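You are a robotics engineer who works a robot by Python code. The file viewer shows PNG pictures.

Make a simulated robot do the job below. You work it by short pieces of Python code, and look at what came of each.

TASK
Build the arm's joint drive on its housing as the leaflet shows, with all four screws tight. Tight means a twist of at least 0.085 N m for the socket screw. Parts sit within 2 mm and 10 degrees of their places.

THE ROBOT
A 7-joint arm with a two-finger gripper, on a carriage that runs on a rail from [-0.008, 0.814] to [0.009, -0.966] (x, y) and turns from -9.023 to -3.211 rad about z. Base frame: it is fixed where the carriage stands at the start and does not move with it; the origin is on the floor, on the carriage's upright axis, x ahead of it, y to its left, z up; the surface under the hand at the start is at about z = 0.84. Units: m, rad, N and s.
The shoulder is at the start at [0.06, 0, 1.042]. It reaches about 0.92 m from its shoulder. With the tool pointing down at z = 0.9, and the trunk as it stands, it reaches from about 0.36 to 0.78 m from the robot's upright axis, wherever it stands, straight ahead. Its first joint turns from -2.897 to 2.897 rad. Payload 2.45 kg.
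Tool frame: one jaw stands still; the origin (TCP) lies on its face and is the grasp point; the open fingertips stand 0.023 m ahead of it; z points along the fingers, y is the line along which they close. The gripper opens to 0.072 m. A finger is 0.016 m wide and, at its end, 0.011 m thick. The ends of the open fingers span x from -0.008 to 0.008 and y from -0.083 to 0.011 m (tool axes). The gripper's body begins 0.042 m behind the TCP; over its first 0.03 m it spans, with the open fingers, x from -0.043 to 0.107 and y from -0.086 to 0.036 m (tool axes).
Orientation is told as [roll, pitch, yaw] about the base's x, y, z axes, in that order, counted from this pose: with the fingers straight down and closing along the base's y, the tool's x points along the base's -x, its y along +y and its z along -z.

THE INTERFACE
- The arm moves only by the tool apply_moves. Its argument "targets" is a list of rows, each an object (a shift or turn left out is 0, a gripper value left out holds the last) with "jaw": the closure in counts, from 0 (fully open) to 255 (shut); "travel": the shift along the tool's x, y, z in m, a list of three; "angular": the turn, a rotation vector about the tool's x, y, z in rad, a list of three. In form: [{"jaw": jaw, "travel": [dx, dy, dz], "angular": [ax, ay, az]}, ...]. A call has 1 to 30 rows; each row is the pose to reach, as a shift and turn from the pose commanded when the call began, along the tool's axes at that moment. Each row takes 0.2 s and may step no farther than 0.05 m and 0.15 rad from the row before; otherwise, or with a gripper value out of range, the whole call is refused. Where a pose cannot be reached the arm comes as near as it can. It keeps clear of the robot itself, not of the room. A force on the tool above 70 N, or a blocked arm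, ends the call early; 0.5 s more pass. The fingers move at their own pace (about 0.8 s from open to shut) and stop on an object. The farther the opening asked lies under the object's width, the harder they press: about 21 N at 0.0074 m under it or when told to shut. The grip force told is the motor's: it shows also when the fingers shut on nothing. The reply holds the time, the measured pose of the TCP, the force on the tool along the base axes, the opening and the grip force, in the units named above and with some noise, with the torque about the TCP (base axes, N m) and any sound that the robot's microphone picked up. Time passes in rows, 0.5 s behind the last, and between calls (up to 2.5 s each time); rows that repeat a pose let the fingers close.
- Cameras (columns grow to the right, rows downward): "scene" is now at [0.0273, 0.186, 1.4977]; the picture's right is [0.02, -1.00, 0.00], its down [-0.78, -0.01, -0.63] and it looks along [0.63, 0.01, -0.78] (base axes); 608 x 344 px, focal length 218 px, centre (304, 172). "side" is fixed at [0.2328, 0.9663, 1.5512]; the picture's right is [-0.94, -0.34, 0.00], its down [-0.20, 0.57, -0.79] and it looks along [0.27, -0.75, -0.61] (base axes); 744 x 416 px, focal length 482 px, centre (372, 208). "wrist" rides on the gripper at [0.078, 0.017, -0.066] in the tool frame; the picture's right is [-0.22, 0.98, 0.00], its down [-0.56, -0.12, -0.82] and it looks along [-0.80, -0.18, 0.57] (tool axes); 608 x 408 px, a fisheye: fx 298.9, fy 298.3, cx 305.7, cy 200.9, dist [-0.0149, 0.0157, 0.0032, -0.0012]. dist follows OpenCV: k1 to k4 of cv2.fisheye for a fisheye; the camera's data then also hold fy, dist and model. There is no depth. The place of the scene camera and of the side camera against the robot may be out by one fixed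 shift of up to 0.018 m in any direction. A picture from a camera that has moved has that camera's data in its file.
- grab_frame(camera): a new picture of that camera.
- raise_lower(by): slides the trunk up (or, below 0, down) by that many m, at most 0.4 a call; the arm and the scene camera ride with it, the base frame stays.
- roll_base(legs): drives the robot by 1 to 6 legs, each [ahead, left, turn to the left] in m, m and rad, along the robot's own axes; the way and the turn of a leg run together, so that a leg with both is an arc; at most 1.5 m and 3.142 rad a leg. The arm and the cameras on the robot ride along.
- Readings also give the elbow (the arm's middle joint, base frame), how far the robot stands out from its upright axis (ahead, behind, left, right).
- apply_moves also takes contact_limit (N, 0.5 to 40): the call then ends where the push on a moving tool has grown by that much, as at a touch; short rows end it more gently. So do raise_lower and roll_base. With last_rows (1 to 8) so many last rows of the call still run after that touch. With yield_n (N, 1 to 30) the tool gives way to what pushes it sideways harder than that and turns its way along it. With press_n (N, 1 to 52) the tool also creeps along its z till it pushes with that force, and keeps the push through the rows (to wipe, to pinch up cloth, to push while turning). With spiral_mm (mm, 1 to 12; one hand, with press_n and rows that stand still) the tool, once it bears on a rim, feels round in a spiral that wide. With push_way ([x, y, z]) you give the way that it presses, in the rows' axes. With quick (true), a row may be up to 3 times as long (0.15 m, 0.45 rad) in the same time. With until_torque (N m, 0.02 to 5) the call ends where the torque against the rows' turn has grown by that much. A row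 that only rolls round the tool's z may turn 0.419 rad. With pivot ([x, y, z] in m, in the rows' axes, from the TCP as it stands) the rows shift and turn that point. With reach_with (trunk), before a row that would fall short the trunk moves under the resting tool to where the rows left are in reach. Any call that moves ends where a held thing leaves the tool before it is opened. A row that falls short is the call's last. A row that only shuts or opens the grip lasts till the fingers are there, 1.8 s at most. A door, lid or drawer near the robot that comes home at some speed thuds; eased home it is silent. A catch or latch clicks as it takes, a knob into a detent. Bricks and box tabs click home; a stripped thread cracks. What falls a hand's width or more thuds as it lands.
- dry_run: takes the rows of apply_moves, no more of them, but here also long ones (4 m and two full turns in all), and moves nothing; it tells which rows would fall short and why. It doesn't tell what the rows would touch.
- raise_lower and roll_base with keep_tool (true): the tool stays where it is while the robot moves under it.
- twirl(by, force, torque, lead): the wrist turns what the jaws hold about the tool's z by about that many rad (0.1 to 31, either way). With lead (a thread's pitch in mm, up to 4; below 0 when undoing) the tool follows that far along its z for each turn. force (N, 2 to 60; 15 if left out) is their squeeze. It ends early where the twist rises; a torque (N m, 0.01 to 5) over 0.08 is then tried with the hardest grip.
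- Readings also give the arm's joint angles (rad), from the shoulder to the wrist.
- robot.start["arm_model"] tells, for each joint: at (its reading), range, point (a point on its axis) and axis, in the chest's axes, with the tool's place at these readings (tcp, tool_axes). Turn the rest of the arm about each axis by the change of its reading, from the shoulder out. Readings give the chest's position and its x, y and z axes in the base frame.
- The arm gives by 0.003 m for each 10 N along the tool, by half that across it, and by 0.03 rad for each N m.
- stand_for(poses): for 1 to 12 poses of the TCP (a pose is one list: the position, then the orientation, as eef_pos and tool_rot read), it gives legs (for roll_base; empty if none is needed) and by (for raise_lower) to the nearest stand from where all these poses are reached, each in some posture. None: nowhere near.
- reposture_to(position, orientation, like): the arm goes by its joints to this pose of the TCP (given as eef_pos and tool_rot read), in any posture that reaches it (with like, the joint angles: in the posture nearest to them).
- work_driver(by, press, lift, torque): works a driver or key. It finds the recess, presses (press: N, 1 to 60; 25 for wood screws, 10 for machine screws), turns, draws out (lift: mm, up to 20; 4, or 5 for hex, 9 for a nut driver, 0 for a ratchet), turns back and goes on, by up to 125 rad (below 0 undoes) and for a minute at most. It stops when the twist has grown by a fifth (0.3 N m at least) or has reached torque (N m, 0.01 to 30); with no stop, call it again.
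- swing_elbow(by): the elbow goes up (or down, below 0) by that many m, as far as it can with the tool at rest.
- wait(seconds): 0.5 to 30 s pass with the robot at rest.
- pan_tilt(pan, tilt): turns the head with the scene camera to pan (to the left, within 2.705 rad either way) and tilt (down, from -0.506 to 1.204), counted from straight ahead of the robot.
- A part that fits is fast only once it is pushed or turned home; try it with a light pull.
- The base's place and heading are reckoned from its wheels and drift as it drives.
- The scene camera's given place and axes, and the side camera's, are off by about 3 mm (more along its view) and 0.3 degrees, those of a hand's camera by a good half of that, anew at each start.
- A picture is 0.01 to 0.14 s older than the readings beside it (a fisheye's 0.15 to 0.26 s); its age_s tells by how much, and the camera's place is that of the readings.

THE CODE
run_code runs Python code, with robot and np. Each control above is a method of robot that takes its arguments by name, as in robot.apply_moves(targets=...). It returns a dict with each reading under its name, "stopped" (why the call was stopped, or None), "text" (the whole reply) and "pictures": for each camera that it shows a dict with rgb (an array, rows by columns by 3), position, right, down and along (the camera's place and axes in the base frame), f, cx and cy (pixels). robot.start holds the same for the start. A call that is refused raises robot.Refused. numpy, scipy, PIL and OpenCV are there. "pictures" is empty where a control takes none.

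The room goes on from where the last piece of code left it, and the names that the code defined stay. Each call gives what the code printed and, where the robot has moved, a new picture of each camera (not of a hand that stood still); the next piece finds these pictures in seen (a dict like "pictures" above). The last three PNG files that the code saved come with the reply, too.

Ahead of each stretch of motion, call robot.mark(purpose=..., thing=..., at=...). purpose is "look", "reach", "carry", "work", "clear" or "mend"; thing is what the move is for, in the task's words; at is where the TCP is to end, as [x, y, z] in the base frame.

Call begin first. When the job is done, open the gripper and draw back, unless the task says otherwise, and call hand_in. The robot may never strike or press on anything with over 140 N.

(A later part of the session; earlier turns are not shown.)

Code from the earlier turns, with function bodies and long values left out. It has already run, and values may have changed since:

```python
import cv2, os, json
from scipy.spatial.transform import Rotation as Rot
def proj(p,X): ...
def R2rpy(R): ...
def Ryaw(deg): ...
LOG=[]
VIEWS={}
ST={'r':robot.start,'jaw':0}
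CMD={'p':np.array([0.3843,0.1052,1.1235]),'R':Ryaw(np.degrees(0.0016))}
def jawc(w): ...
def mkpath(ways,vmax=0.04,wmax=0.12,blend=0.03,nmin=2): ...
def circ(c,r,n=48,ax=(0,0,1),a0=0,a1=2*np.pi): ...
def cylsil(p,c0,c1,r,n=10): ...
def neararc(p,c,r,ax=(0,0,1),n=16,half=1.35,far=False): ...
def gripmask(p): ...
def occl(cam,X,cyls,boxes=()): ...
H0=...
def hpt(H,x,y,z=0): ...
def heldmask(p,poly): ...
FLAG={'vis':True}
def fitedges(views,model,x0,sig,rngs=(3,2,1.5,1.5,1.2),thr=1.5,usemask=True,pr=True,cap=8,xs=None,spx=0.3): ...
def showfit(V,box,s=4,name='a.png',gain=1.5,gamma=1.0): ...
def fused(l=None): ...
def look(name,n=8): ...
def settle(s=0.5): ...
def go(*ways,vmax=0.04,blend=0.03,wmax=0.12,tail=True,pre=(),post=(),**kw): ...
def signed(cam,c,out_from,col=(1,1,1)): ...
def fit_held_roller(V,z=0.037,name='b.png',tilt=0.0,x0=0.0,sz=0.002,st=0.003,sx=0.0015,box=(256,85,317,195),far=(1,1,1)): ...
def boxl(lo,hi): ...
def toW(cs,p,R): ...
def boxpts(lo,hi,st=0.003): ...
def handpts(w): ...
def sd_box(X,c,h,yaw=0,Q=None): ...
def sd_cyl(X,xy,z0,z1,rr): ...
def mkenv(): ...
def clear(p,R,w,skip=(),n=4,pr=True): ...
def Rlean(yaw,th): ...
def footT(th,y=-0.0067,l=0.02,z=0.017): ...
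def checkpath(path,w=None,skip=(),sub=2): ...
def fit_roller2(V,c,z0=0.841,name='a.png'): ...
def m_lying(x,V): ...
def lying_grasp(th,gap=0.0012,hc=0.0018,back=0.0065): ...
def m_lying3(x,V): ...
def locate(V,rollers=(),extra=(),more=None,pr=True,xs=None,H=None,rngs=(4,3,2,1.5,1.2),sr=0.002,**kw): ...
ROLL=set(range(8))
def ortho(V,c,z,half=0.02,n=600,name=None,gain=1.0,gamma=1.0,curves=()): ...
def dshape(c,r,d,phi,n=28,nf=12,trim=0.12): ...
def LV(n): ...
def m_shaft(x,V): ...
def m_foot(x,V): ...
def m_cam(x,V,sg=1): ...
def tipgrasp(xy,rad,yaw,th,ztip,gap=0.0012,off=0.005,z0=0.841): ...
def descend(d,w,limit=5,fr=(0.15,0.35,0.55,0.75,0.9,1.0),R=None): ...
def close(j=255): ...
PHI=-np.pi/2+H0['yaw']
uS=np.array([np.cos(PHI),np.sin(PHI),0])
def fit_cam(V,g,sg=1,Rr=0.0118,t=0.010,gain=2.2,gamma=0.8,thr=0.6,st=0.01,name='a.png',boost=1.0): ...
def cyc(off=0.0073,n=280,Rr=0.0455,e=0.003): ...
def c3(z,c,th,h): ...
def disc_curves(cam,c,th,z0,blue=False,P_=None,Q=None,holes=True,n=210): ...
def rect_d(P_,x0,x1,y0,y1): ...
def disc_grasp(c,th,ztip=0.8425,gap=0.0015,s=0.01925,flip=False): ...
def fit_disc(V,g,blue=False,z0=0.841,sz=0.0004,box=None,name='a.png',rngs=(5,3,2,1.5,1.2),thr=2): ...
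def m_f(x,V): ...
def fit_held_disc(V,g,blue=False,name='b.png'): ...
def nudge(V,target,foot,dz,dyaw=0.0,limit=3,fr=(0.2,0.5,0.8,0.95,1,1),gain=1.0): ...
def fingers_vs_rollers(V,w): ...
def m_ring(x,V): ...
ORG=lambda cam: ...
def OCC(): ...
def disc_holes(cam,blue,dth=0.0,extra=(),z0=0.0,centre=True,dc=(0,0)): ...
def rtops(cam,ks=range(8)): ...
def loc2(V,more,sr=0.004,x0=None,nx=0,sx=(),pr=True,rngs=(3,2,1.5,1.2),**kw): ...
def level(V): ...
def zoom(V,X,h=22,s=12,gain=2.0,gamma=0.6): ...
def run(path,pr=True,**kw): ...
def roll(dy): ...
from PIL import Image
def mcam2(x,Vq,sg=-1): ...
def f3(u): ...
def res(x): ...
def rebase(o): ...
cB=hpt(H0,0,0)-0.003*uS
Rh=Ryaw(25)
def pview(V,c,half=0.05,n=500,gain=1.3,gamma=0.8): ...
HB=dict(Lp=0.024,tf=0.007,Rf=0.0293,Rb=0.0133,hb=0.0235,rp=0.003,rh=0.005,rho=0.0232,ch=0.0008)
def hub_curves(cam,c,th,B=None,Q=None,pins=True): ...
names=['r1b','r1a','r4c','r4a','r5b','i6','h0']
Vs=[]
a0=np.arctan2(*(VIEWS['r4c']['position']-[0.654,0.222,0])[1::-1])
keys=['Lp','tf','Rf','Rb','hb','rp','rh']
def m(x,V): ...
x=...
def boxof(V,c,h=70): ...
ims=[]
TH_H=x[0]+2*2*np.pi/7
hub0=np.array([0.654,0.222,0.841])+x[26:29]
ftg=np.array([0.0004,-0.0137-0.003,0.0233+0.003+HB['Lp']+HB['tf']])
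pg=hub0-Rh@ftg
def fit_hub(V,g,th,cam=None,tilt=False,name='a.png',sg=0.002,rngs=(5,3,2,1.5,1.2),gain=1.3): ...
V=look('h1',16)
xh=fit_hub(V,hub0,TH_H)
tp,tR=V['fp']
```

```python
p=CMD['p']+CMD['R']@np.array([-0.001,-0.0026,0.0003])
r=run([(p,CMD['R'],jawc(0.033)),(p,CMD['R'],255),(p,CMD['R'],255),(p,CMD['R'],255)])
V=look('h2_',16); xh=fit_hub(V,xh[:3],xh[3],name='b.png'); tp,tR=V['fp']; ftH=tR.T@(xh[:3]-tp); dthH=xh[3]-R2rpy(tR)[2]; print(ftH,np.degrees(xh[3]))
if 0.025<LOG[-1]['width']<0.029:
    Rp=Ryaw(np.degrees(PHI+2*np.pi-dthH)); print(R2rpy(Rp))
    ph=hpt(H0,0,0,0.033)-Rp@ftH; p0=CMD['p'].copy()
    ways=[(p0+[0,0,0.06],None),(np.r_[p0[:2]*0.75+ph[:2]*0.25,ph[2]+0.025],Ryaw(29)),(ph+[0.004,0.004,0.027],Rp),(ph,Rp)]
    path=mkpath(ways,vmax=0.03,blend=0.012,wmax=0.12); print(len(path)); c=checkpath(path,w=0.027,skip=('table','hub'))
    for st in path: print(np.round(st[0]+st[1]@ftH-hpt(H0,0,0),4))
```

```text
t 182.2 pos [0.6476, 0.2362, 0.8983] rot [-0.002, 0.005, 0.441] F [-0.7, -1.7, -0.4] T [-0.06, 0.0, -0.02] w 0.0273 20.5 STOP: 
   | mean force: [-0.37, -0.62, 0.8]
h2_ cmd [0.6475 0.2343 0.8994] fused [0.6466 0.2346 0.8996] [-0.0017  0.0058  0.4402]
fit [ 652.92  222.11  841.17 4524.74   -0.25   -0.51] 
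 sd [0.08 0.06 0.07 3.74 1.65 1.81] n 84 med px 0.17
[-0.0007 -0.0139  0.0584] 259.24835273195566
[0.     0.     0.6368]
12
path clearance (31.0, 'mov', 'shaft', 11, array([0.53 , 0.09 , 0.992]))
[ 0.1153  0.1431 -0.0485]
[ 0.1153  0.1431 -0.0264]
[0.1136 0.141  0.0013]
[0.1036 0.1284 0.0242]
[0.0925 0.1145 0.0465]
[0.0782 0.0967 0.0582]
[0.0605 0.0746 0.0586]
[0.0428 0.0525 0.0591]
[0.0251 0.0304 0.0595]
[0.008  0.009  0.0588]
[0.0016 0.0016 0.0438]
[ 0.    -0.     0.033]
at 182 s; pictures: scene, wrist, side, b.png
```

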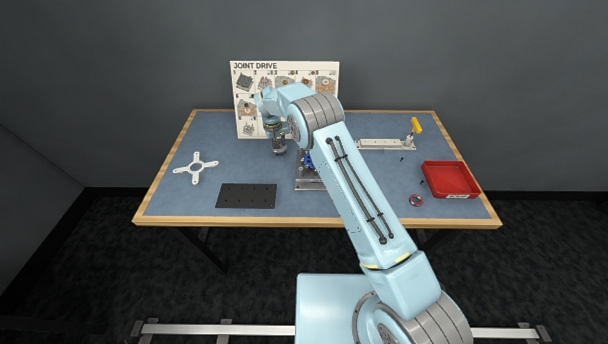

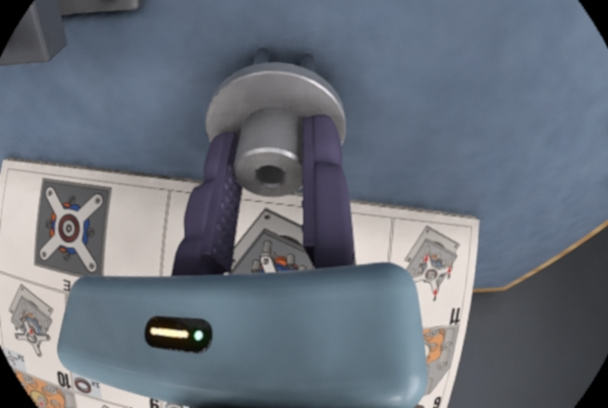

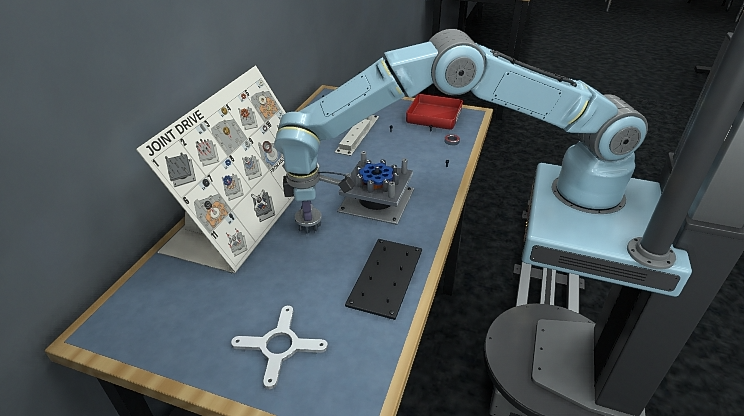

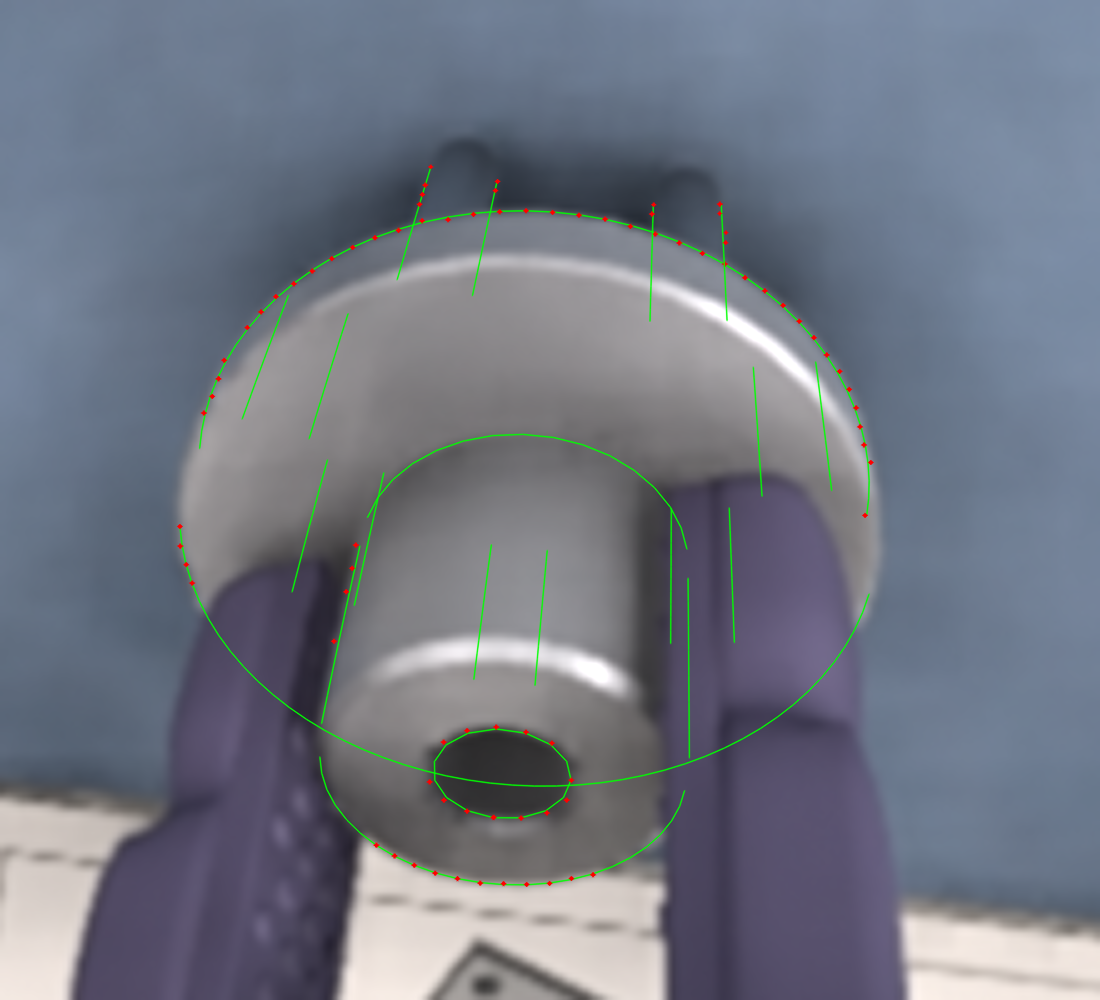

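```python
robot.mark(purpose='carry',thing='hub',at=list(ph-[0,0,0.031]))
r=go(*ways,vmax=0.03,blend=0.012); settle()
V=look('h3_',24)
HUBM=[(200,130),(205,85),(235,58),(250,42),(318,48),(335,75),(352,110),(350,200),(225,200)]
heldmask(V,HUBM); locate(V,rollers=ROLL,xs=np.zeros(6),rngs=(6,4,3,2,1.5,1.2),extra=[(*cB[:2],0.915,0.926,0.041)]); print('cmd-vis',CMD['p']-V['tool'][0]); showfit(V,(40,0,520,260),s=3,name='b.png')
```

```text
t 185.6 pos [0.5329, 0.0905, 0.9911] rot [0.003, 0.013, 0.643] F [-0.2, 0.3, -1.4] T [0.0, -0.01, 0.01] w 0.0273 21.3 STOP: 
t 186.1 pos [0.5328, 0.0906, 0.9912] rot [0.003, 0.013, 0.643] F [-0.2, -0.4, -0.8] T [0.0, -0.03, 0.04] w 0.0273 20.7 STOP: 
   | mean force: [-0.05, 0.41, -1.09]
h3_ cmd [0.5299 0.0897 0.9919] fused [0.5306 0.0896 0.9925] [0.0017 0.0116 0.6431]
fit [ 1.05  0.72 -0.73 -1.06 -2.55  0.86] 
 sd [0.17 0.18 0.12 0.83 1.16 0.66] n 183 med px 0.17
tool in housing frame [0.5318 0.0903 0.9919] [-0.0006  0.0102  0.6439]
cmd-vis [-0.0019 -0.0006  0.    ]
at 186 s; pictures: scene, wrist, side, b.png
```

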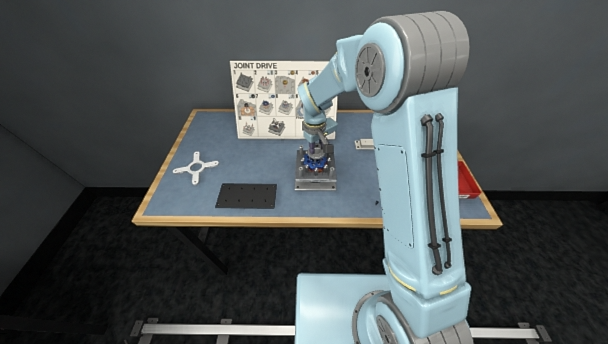

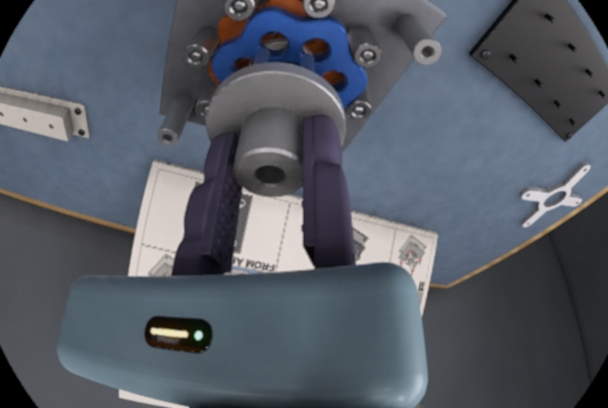

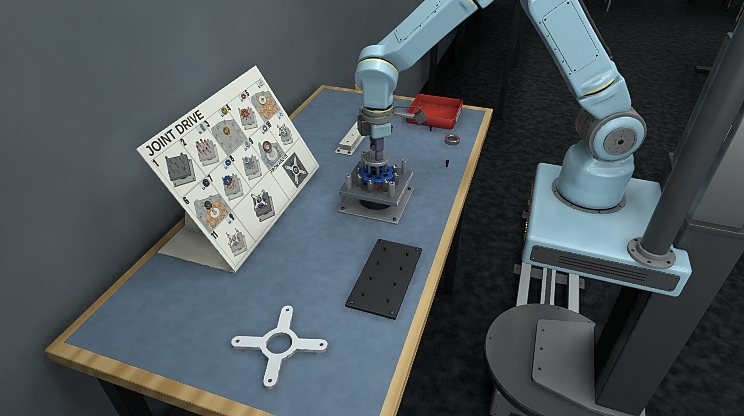

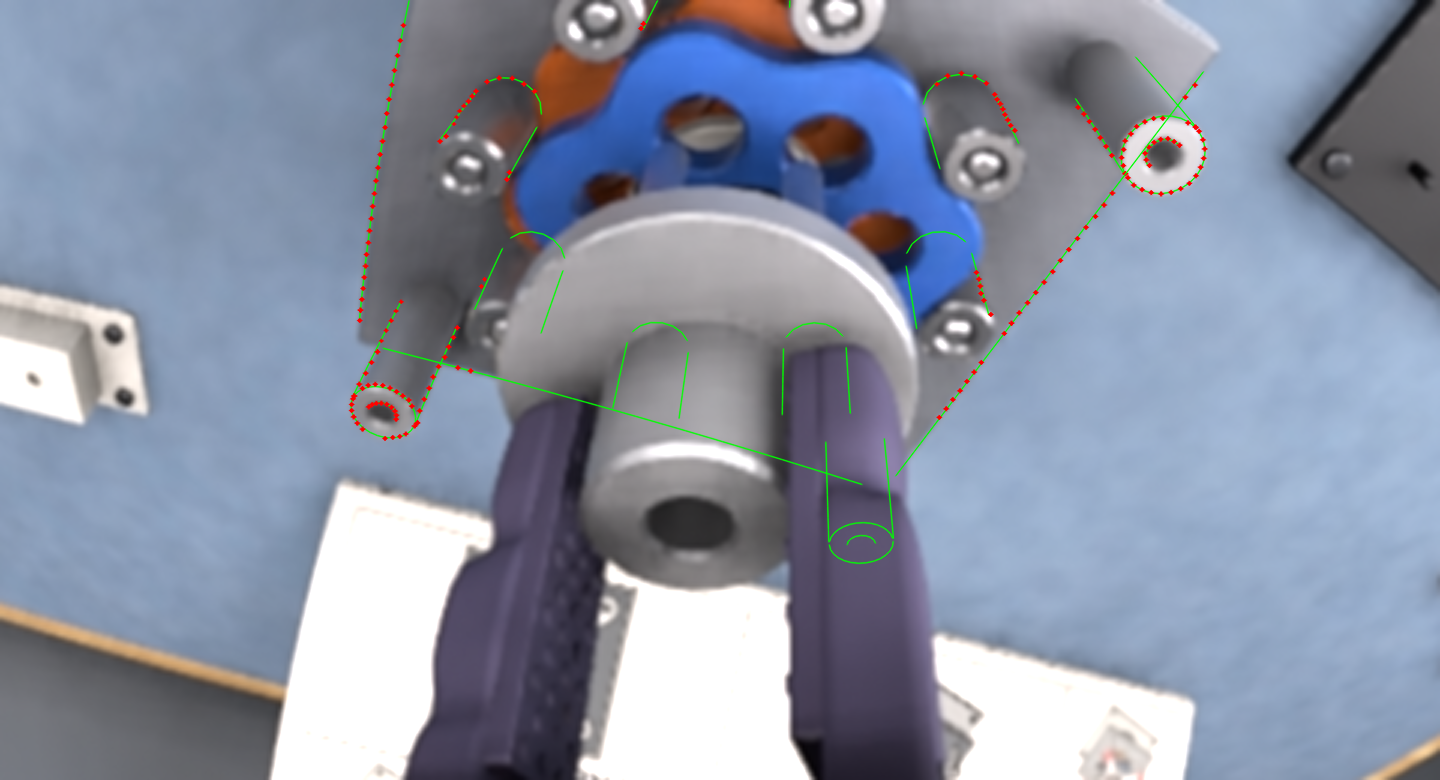

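```python
tp,tR=V['tool']; V['gm']=None; V.pop('gm')
def meas_hub(V,ft,dth,pr=True):
    tp,tR=V['tool']; Vg=dict(rgb=V['rgb']); Vg['gm']=gripmask(dict(rgb=V['rgb']))
    xh=fit_hub(Vg,tp+tR@ft,R2rpy(tR)[2]+dth,cam=V['loc'],tilt=True,sg=0.001,rngs=(3,2,1.5,1.2))
    W_=dict(V['loc']); W_['gm']=gripmask(dict(rgb=V['rgb'])).copy(); cv2.fillPoly(W_['gm'],[np.array([(203,135),(205,100),(225,72),(255,60),(290,60),(320,70),(342,95),(350,130),(350,200),(225,200)],np.int32)],1)
    pc=[(xh[0]+0.0232*np.cos(xh[3]+k*2*np.pi/7),xh[1]+0.0232*np.sin(xh[3]+k*2*np.pi/7),xh[2]-0.001,xh[2]+0.023,0.0042) for k in range(7)]
    def m(x,W_):
        cs=disc_curves(W_,x[:2],x[2],x[3],True); out=[]
        for i,c in enumerate(cs):
            if i==1: continue
            q,msk=(c[0],c[2]) if isinstance(c,tuple) else (c,np.ones(len(c),bool))
            if i==0: msk=np.ones(len(q),bool)
            out.append((q,'abs',msk&occl(W_,q,OCC()+pc) if FLAG['vis'] else None))
        return out
    xd=fitedges([W_],m,[cB[0],cB[1],PHI+np.pi,0.9005+0.0155],[0.001,0.001,0.01,0.001],rngs=(3,2,1.5,1.2),thr=2,cap=8)
    showfit(W_,(180,0,400,140),s=6,gain=1.3,name='b.png')
    ax=np.r_[xd[:2],0]+0.003*uS
    print('hub tips - housing axis',xh[:3]-hpt(H0,0,0),'axis by disc',ax[:2]-hpt(H0,0,0)[:2],'z',xd[3]-0.9005,'\n hub angle',np.degrees(xh[3]-PHI-2*np.pi),'disc angle',np.degrees(xd[2]-PHI-np.pi),'tilt',xh[4:],'ft',tR.T@(xh[:3]-tp))
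    return xh,xd
xh,xd=meas_hub(V,ftH,dthH)
```

```text
fit [ 540.03   79.36  933.6  4732.25    5.92    6.45] 
 sd [0.13 0.09 0.08 4.49 2.44 3.71] n 87 med px 0.17
fit [ 537.19   82.37 1584.22  917.8 ] 
 sd [0.04 0.04 1.45 0.1 ] n 121 med px 0.23
hub tips - housing axis [0.0013 0.0004 0.0331] axis by disc [-0.0015  0.0004] z 0.01729787488696599 
 hub angle 0.6221290178075523 disc angle 0.2532648266796105 tilt [0.0059 0.0064] ft [-0.0007 -0.0137  0.0584]
at 186 s; pictures: a.png, b.png
```

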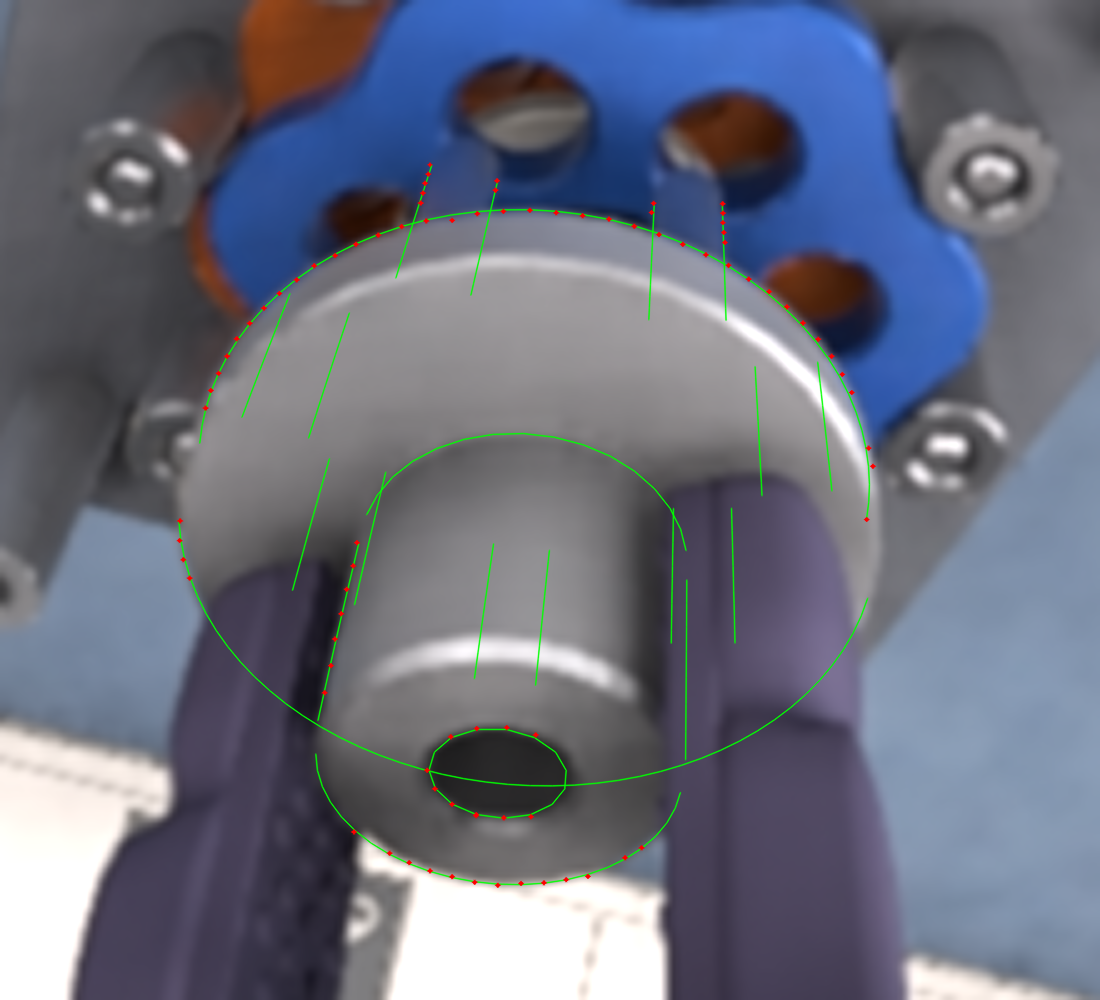

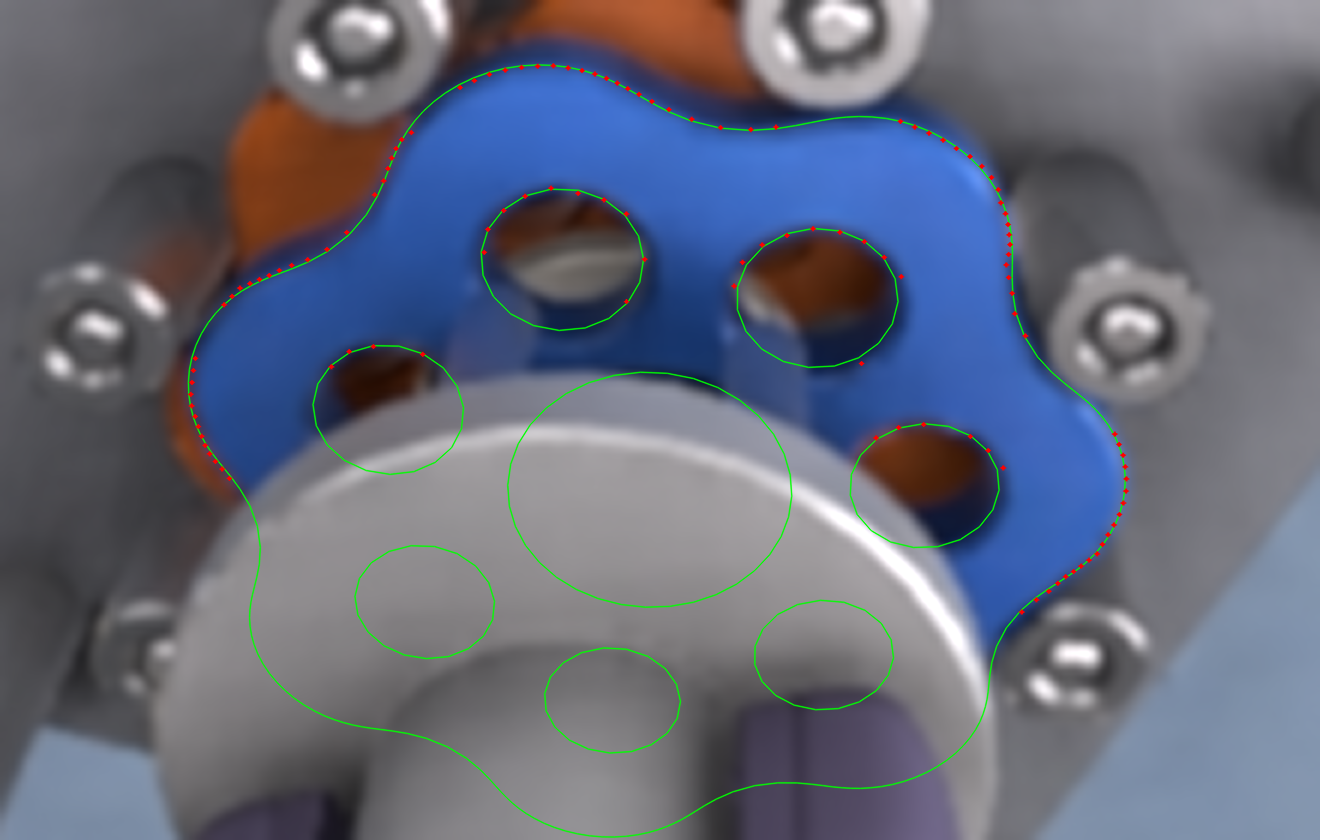

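```python
ftH=np.array([-0.0007,-0.0138,0.0584])
def nudge2(d,rv,foot,fr=(0.25,0.55,0.85,1,1),limit=3):
    p0=CMD['p'].copy(); R_=CMD['R'].copy(); d=np.array(d,float); path=[]
    for f in fr:
        g=min(1,f*1.6); R=Rot.from_rotvec(np.array(rv)*g).as_matrix()@R_
        path.append((p0+R_@foot-R@foot+d*[g,g,f],R,ST['jaw']))
    return run(path,contact_limit=limit)
r=nudge2([-0.0024,0.0002,-0.0035],[-0.003,-0.006,-0.003],ftH); settle()
V0=V; V=look('h4_',24); heldmask(V,HUBM); locate(V,rollers=ROLL,xs=np.r_[0.001,0.0007,-0.0007,-0.001,-0.0025,0.001],extra=[(*cB[:2],0.915,0.926,0.041)]); print('cmd-vis',CMD['p']-V['tool'][0])
xh,xd=meas_hub(V,ftH,dthH)
```

```text
t 187.3 pos [0.5315, 0.0909, 0.9878] rot [-0.003, 0.005, 0.643] F [0.5, 0.9, -1.7] T [0.02, 0.03, -0.02] w 0.0273 20.7 STOP: 
t 187.8 pos [0.5315, 0.0908, 0.9879] rot [-0.003, 0.005, 0.643] F [-0.4, -0.7, -1.0] T [0.0, 0.04, -0.03] w 0.0273 20.7 STOP: 
   | mean force: [-0.2, 0.2, -1.36]
h4_ cmd [0.5271 0.0901 0.9884] fused [0.5281 0.0903 0.9885] [-0.0032  0.0042  0.6436]
fit [ 1.03  1.13 -0.91 -1.53 -1.31  1.17] 
 sd [0.15 0.16 0.12 0.78 1.06 0.61] n 185 med px 0.2
tool in housing frame [0.5291 0.0914 0.9876] [-0.0052  0.0041  0.6448]
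cmd-vis [-0.002  -0.0013  0.0007]
fit [ 537.89   80.38  929.24 4728.13    3.66   -0.36] 
 sd [0.13 0.09 0.08 4.74 2.44 3.63] n 85 med px 0.17
fit [ 537.26   82.33 1579.19  917.49] 
 sd [0.05 0.03 1.49 0.09] n 113 med px 0.2
hub tips - housing axis [-0.0008  0.0014  0.0287] axis by disc [-0.0014  0.0003] z 0.016991407319774776 
 hub angle 0.3865156071247473 disc angle -0.03496849512353589 tilt [ 0.0037 -0.0004] ft [-0.0006 -0.0137  0.0584]
at 188 s; pictures: scene, wrist, side, a.png, b.png
```

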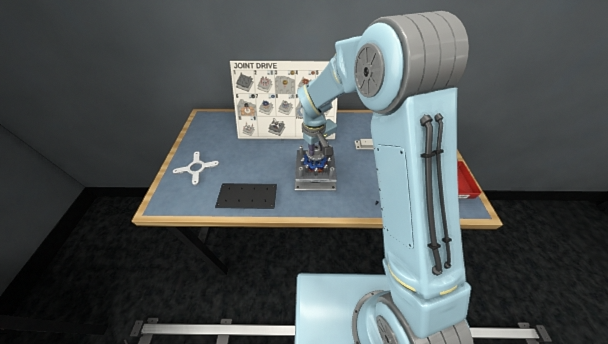

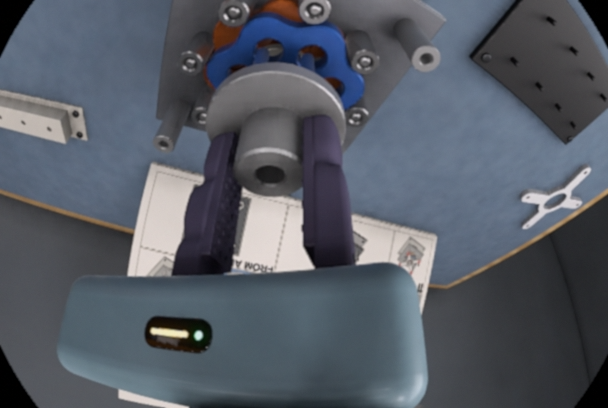

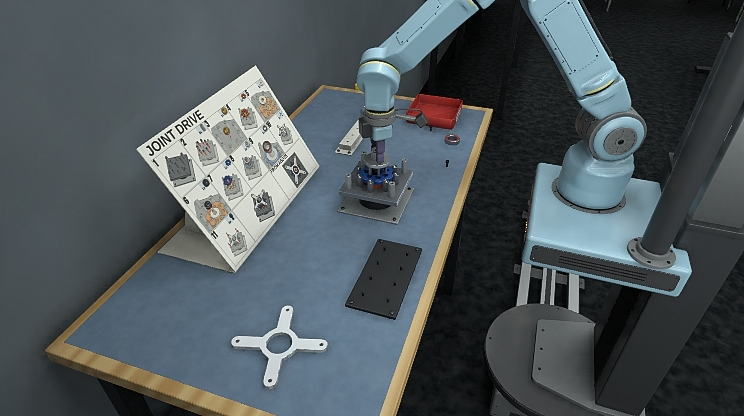

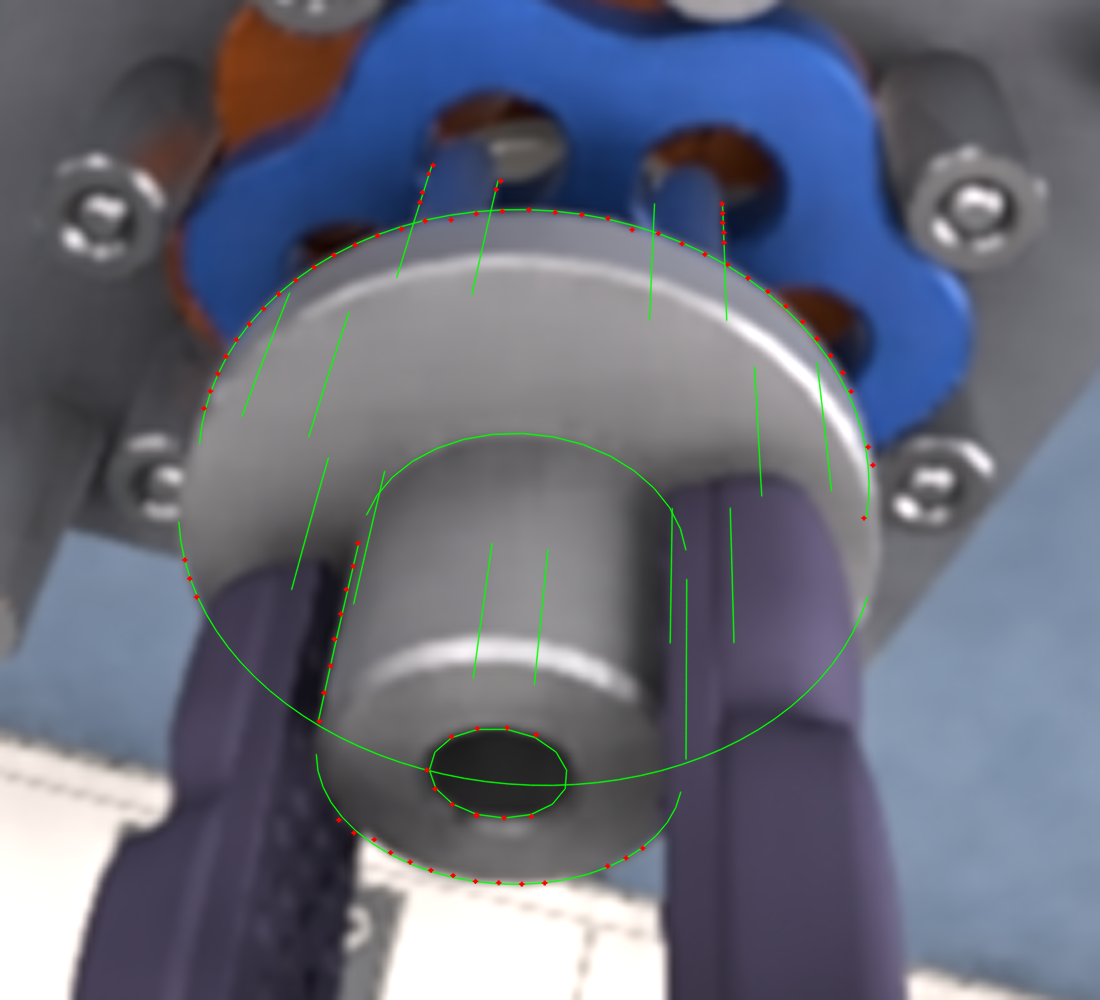

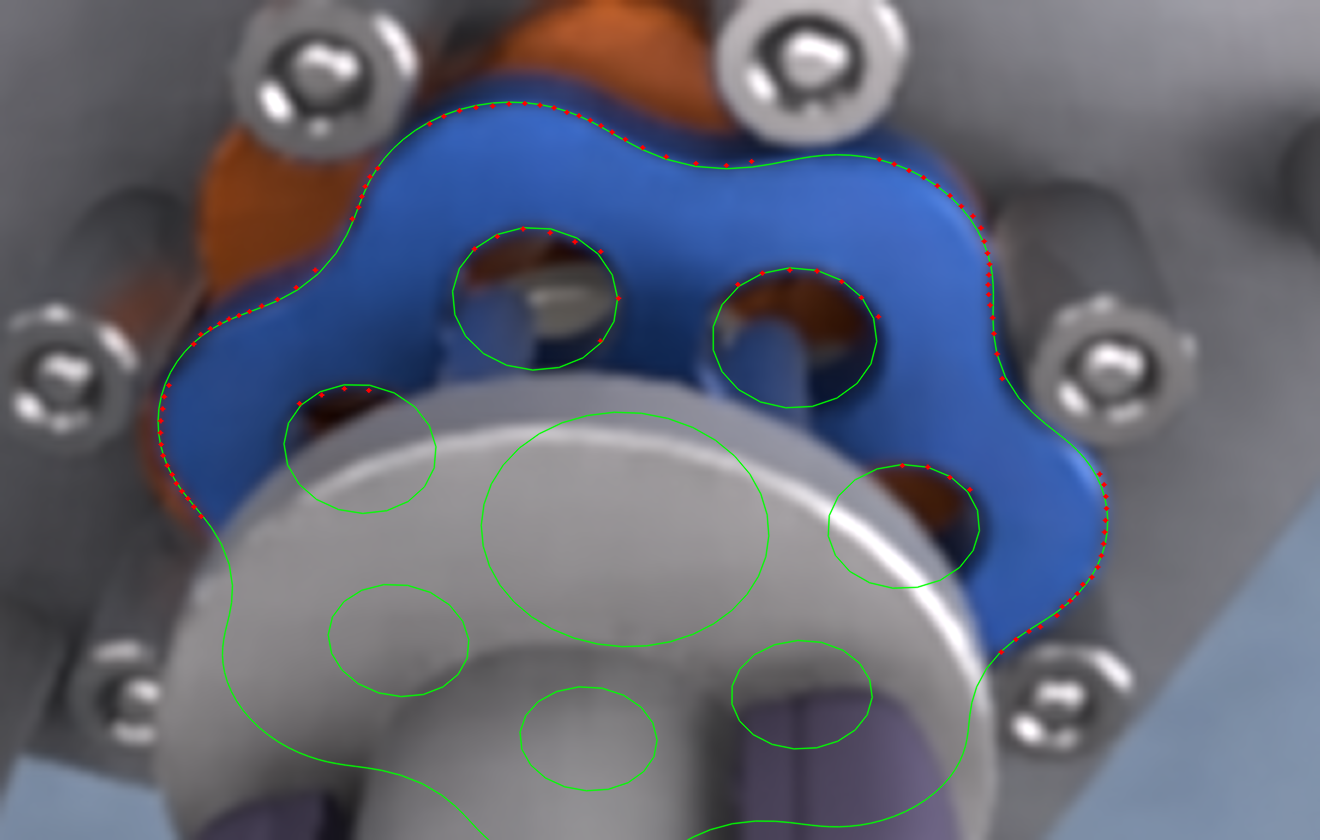

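```python
p0=CMD['p'].copy(); R=CMD['R']; d=np.array([-0.0001,-0.0010,0]); z0=fused()[2]
path=[(p0+d*f-[0,0,z],R,255) for f,z in ((0.2,0.002),(0.4,0.005),(0.8,0.0085),(1,0.0115),(1,0.014),(1,0.0165),(1,0.019),(1,0.022),(1,0.025),(1,0.0275),(1,0.029))]
r=run(path,contact_limit=7); print('went',z0-fused()[2])
```

```text
t 190.4 pos [0.5314, 0.0896, 0.9607] rot [-0.007, -0.002, 0.639] F [2.9, 0.3, 2.2] T [-0.04, -0.05, 0.03] w 0.0267 21.0 STOP: 
went 0.026821878086874862
at 190 s; pictures: scene, wrist, side
```

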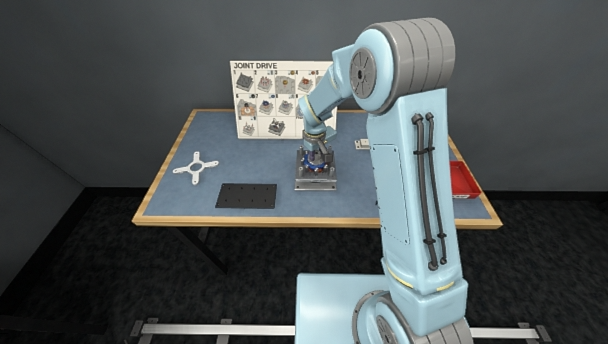

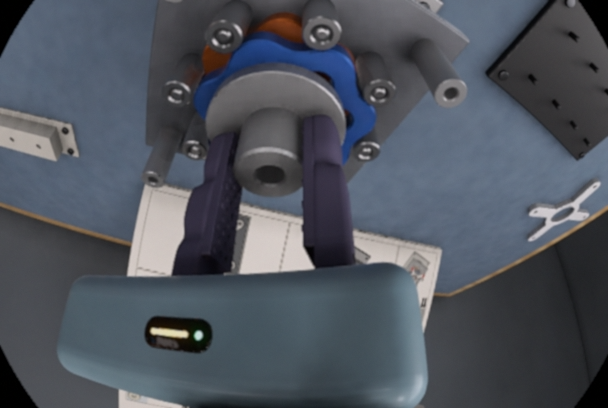

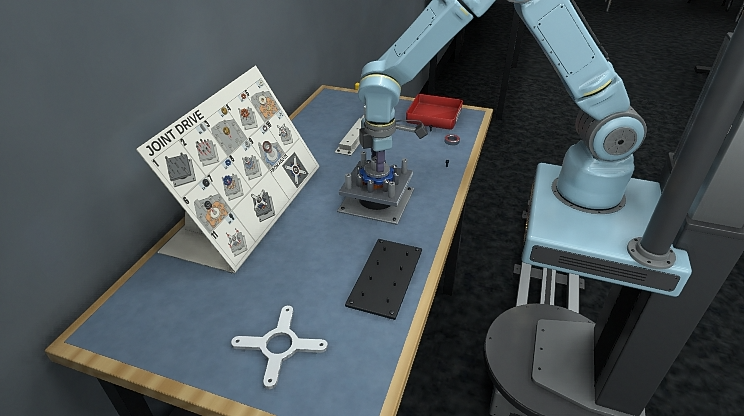

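```python
V=look('h5_',16); heldmask(V,HUBM); locate(V,rollers=ROLL,xs=np.r_[0.001,0.0007,-0.0007,-0.001,-0.0025,0.001],extra=[(*cB[:2],0.915,0.926,0.041)]); print('cmd-vis',CMD['p']-V['tool'][0])
tp,tR=V['tool']; Vg=dict(rgb=V['rgb']); xh=fit_hub(Vg,tp+tR@ftH,R2rpy(tR)[2]+dthH,cam=V['loc'],tilt=True,sg=0.001,rngs=(3,2,1.5,1.2)); print(xh[:3]-hpt(H0,0,0))
BR=dict(Ro=0.022,Ri=0.014,t=0.012)
def brg_curves(cam,c,Ro,Ri,t,Q=None,ch=0.0007,bottom=True):
    c=np.array(c,float); Q=np.eye(3) if Q is None else Q; cm={'position':Q.T@(cam['position']-c)}; Z=lambda z:np.array([0,0,z])
    it=[neararc(cm,Z(t-0.5*ch),Ro-0.3*ch,far=True,half=1.6,n=40),neararc(cm,Z(0.5*ch),Ro-0.3*ch,half=1.45,n=36),neararc(cm,Z(t-0.5*ch),Ri+0.3*ch,half=1.45,n=30)]
    out=[(c+q@Q.T,'abs',None) for q in it]
    if bottom:
        q=neararc(cm,Z(0.5*ch),Ri+0.3*ch,far=True,half=1.5,n=30); d=cm['position']-q; e=q+d*((t-0.5*ch)/d[:,2])[:,None]
        out.append((c+q@Q.T,'abs',np.hypot(e[:,0],e[:,1])<Ri-0.001))
    return out
Vs=[]
for n in ('d1','d2','d3'):
    W_=dict(VIEWS[n]); W_['gm']=cv2.dilate((W_['f32'].max(2)<10).astype(np.uint8),np.ones((7,7),np.uint8)); Vs.append(W_)
x=fitedges(Vs,lambda x,V: brg_curves(V,x[:3],*x[3:6]),[0.427,-0.263,0.840,0.022,0.014,0.012],[0.003,0.003,0.0003,0.002,0.002,0.002],rngs=(7,5,3,2,1.5,1.2),thr=1,cap=6)
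showfit(Vs[2],(420,0,590,140),s=7,name='b.png',gain=1.4)
```

```text
h5_ cmd [0.527  0.0891 0.9594] fused [0.528  0.0884 0.9609] [-0.0077 -0.0021  0.6383]
fit [ 1.2   0.55 -0.18  1.83 -3.01  3.32] 
 sd [0.09 0.1  0.08 0.64 0.82 0.46] n 208 med px 0.2
tool in housing frame [0.5293 0.0893 0.961 ] [-0.0081 -0.0056  0.6416]
cmd-vis [-0.0023 -0.0002 -0.0016]
fit [ 539.13   78.56  902.67 4758.88    6.07  -19.01] 
 sd [ 0.17  0.11  0.08 13.79  2.91  4.74] n 71 med px 0.16
[ 0.0004 -0.0004  0.0022]
fit [ 427.36 -268.03  839.88   19.13   13.93   14.46] 
 sd [0.13 0.16 0.25 0.06 0.04 0.09] n 207 med px 0.21
at 190 s; pictures: a.png, b.png
```

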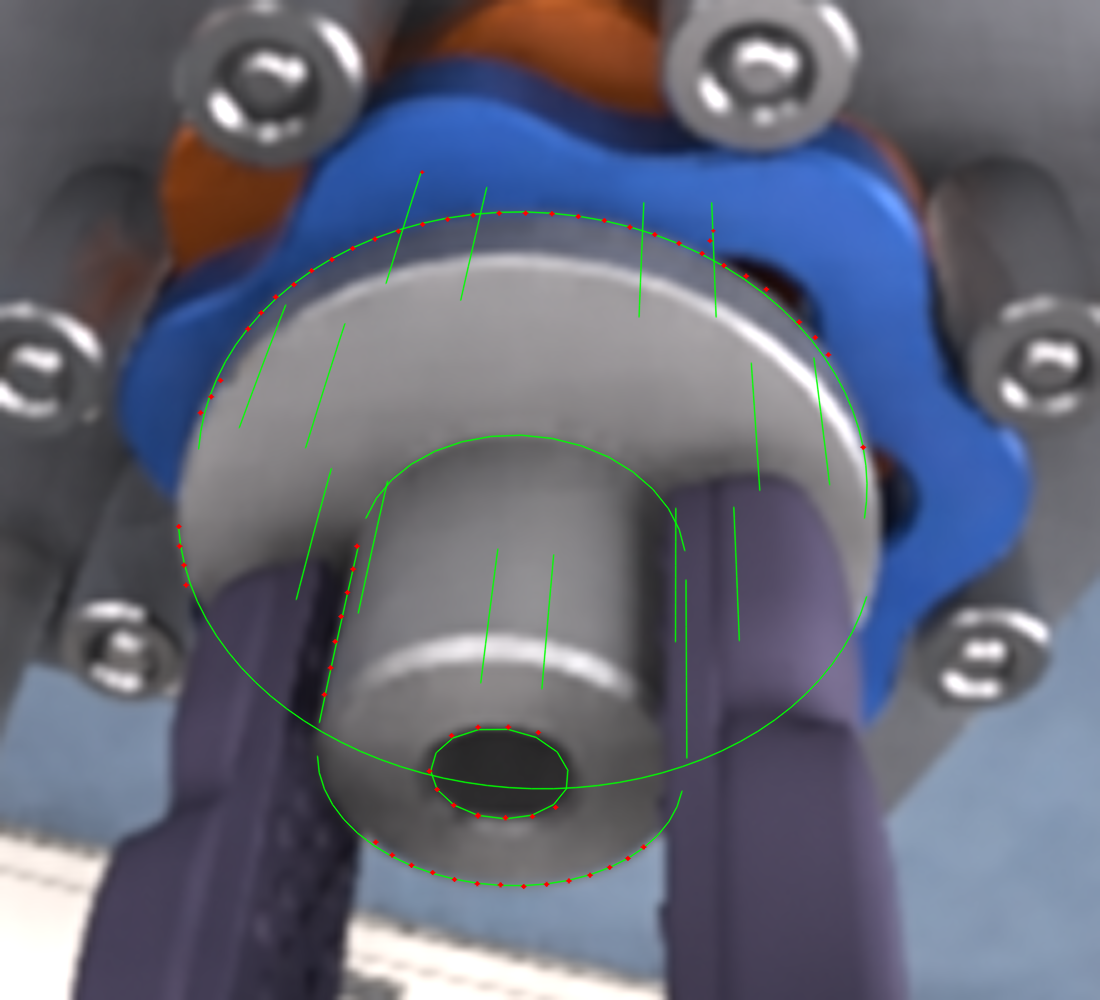

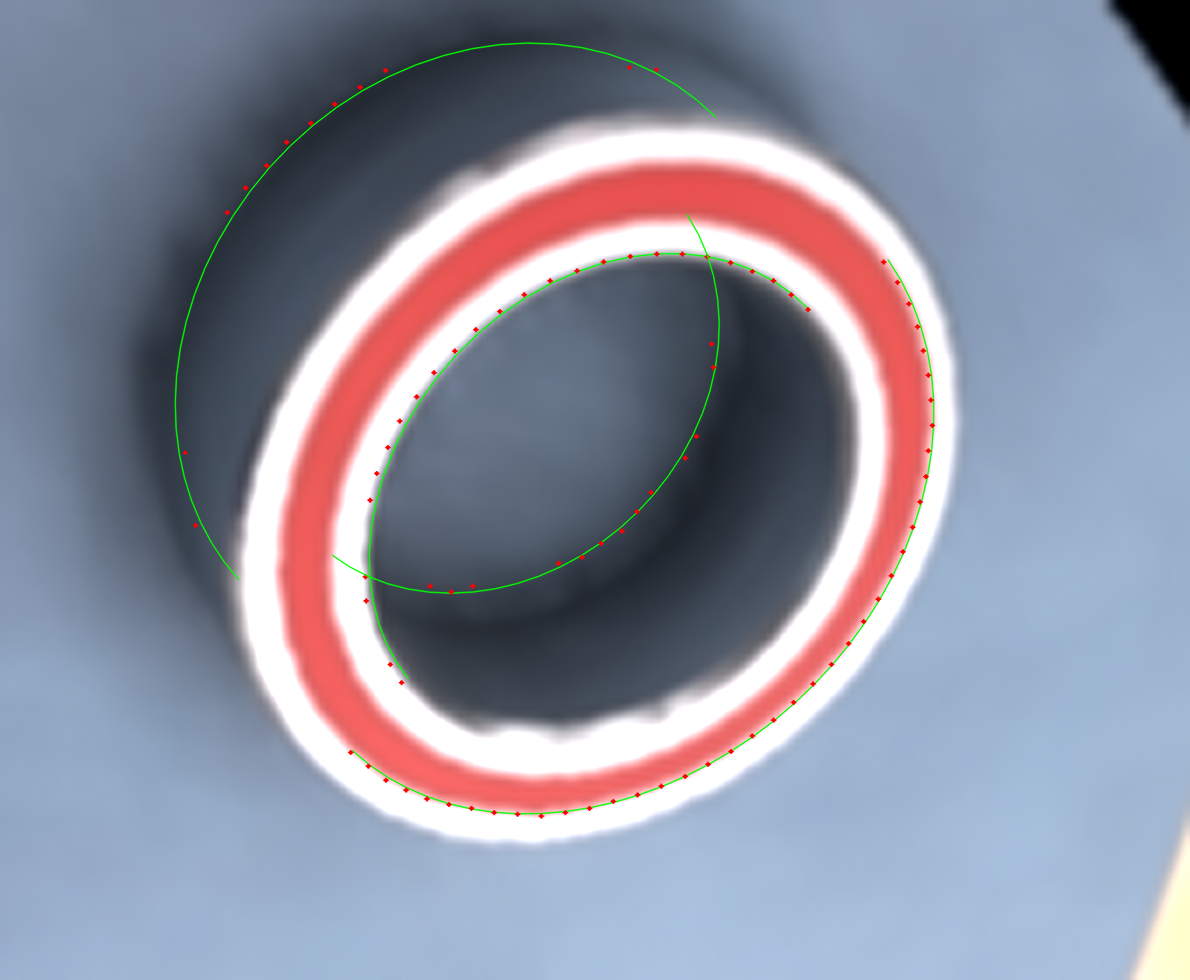

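```python
def brg_curves(cam,c,Ro,Ri,t,r1,r2,Q=None,ch=0.0007,bottom=True):
    c=np.array(c,float); Q=np.eye(3) if Q is None else Q; cm={'position':Q.T@(cam['position']-c)}; Z=lambda z:np.array([0,0,z])
    it=[circ(Z(t),r1,48),circ(Z(t),r2,48),neararc(cm,Z(t-0.5*ch),Ro-0.3*ch,far=True,half=1.6,n=30),neararc(cm,Z(t-0.5*ch),Ri+0.3*ch,half=1.45,n=24)]
    out=[(c+q@Q.T,'abs',None) for q in it]
    if bottom:
        out.append((c+neararc(cm,Z(0.5*ch),Ro-0.3*ch,half=1.45,n=30)@Q.T,'abs',None))
        q=neararc(cm,Z(0.5*ch),Ri+0.3*ch,far=True,half=1.5,n=30); d=cm['position']-q; e=q+d*((t-0.5*ch)/d[:,2])[:,None]
        out.append((c+q@Q.T,'abs',np.hypot(e[:,0],e[:,1])<Ri-0.001))
    return out
x=fitedges(Vs,lambda x,V: brg_curves(V,x[:3],*x[3:8]),[0.427,-0.268,0.840,0.021,0.0142,0.013,0.0162,0.019],[0.003,0.003,0.0003,0.001,0.001,0.002,0.001,0.001],rngs=(3,2,2,1.5,1.2),thr=1,cap=6)
showfit(Vs[2],(420,0,590,140),s=7,name='b.png',gain=1.1)
```

```text
fit [ 427.46 -268.15  840.22   20.86   13.86   14.21   15.82   18.72] 
 sd [0.09 0.11 0.18 0.04 0.03 0.06 0.03 0.04] n 377 med px 0.25
at 190 s; pictures: b.png
```

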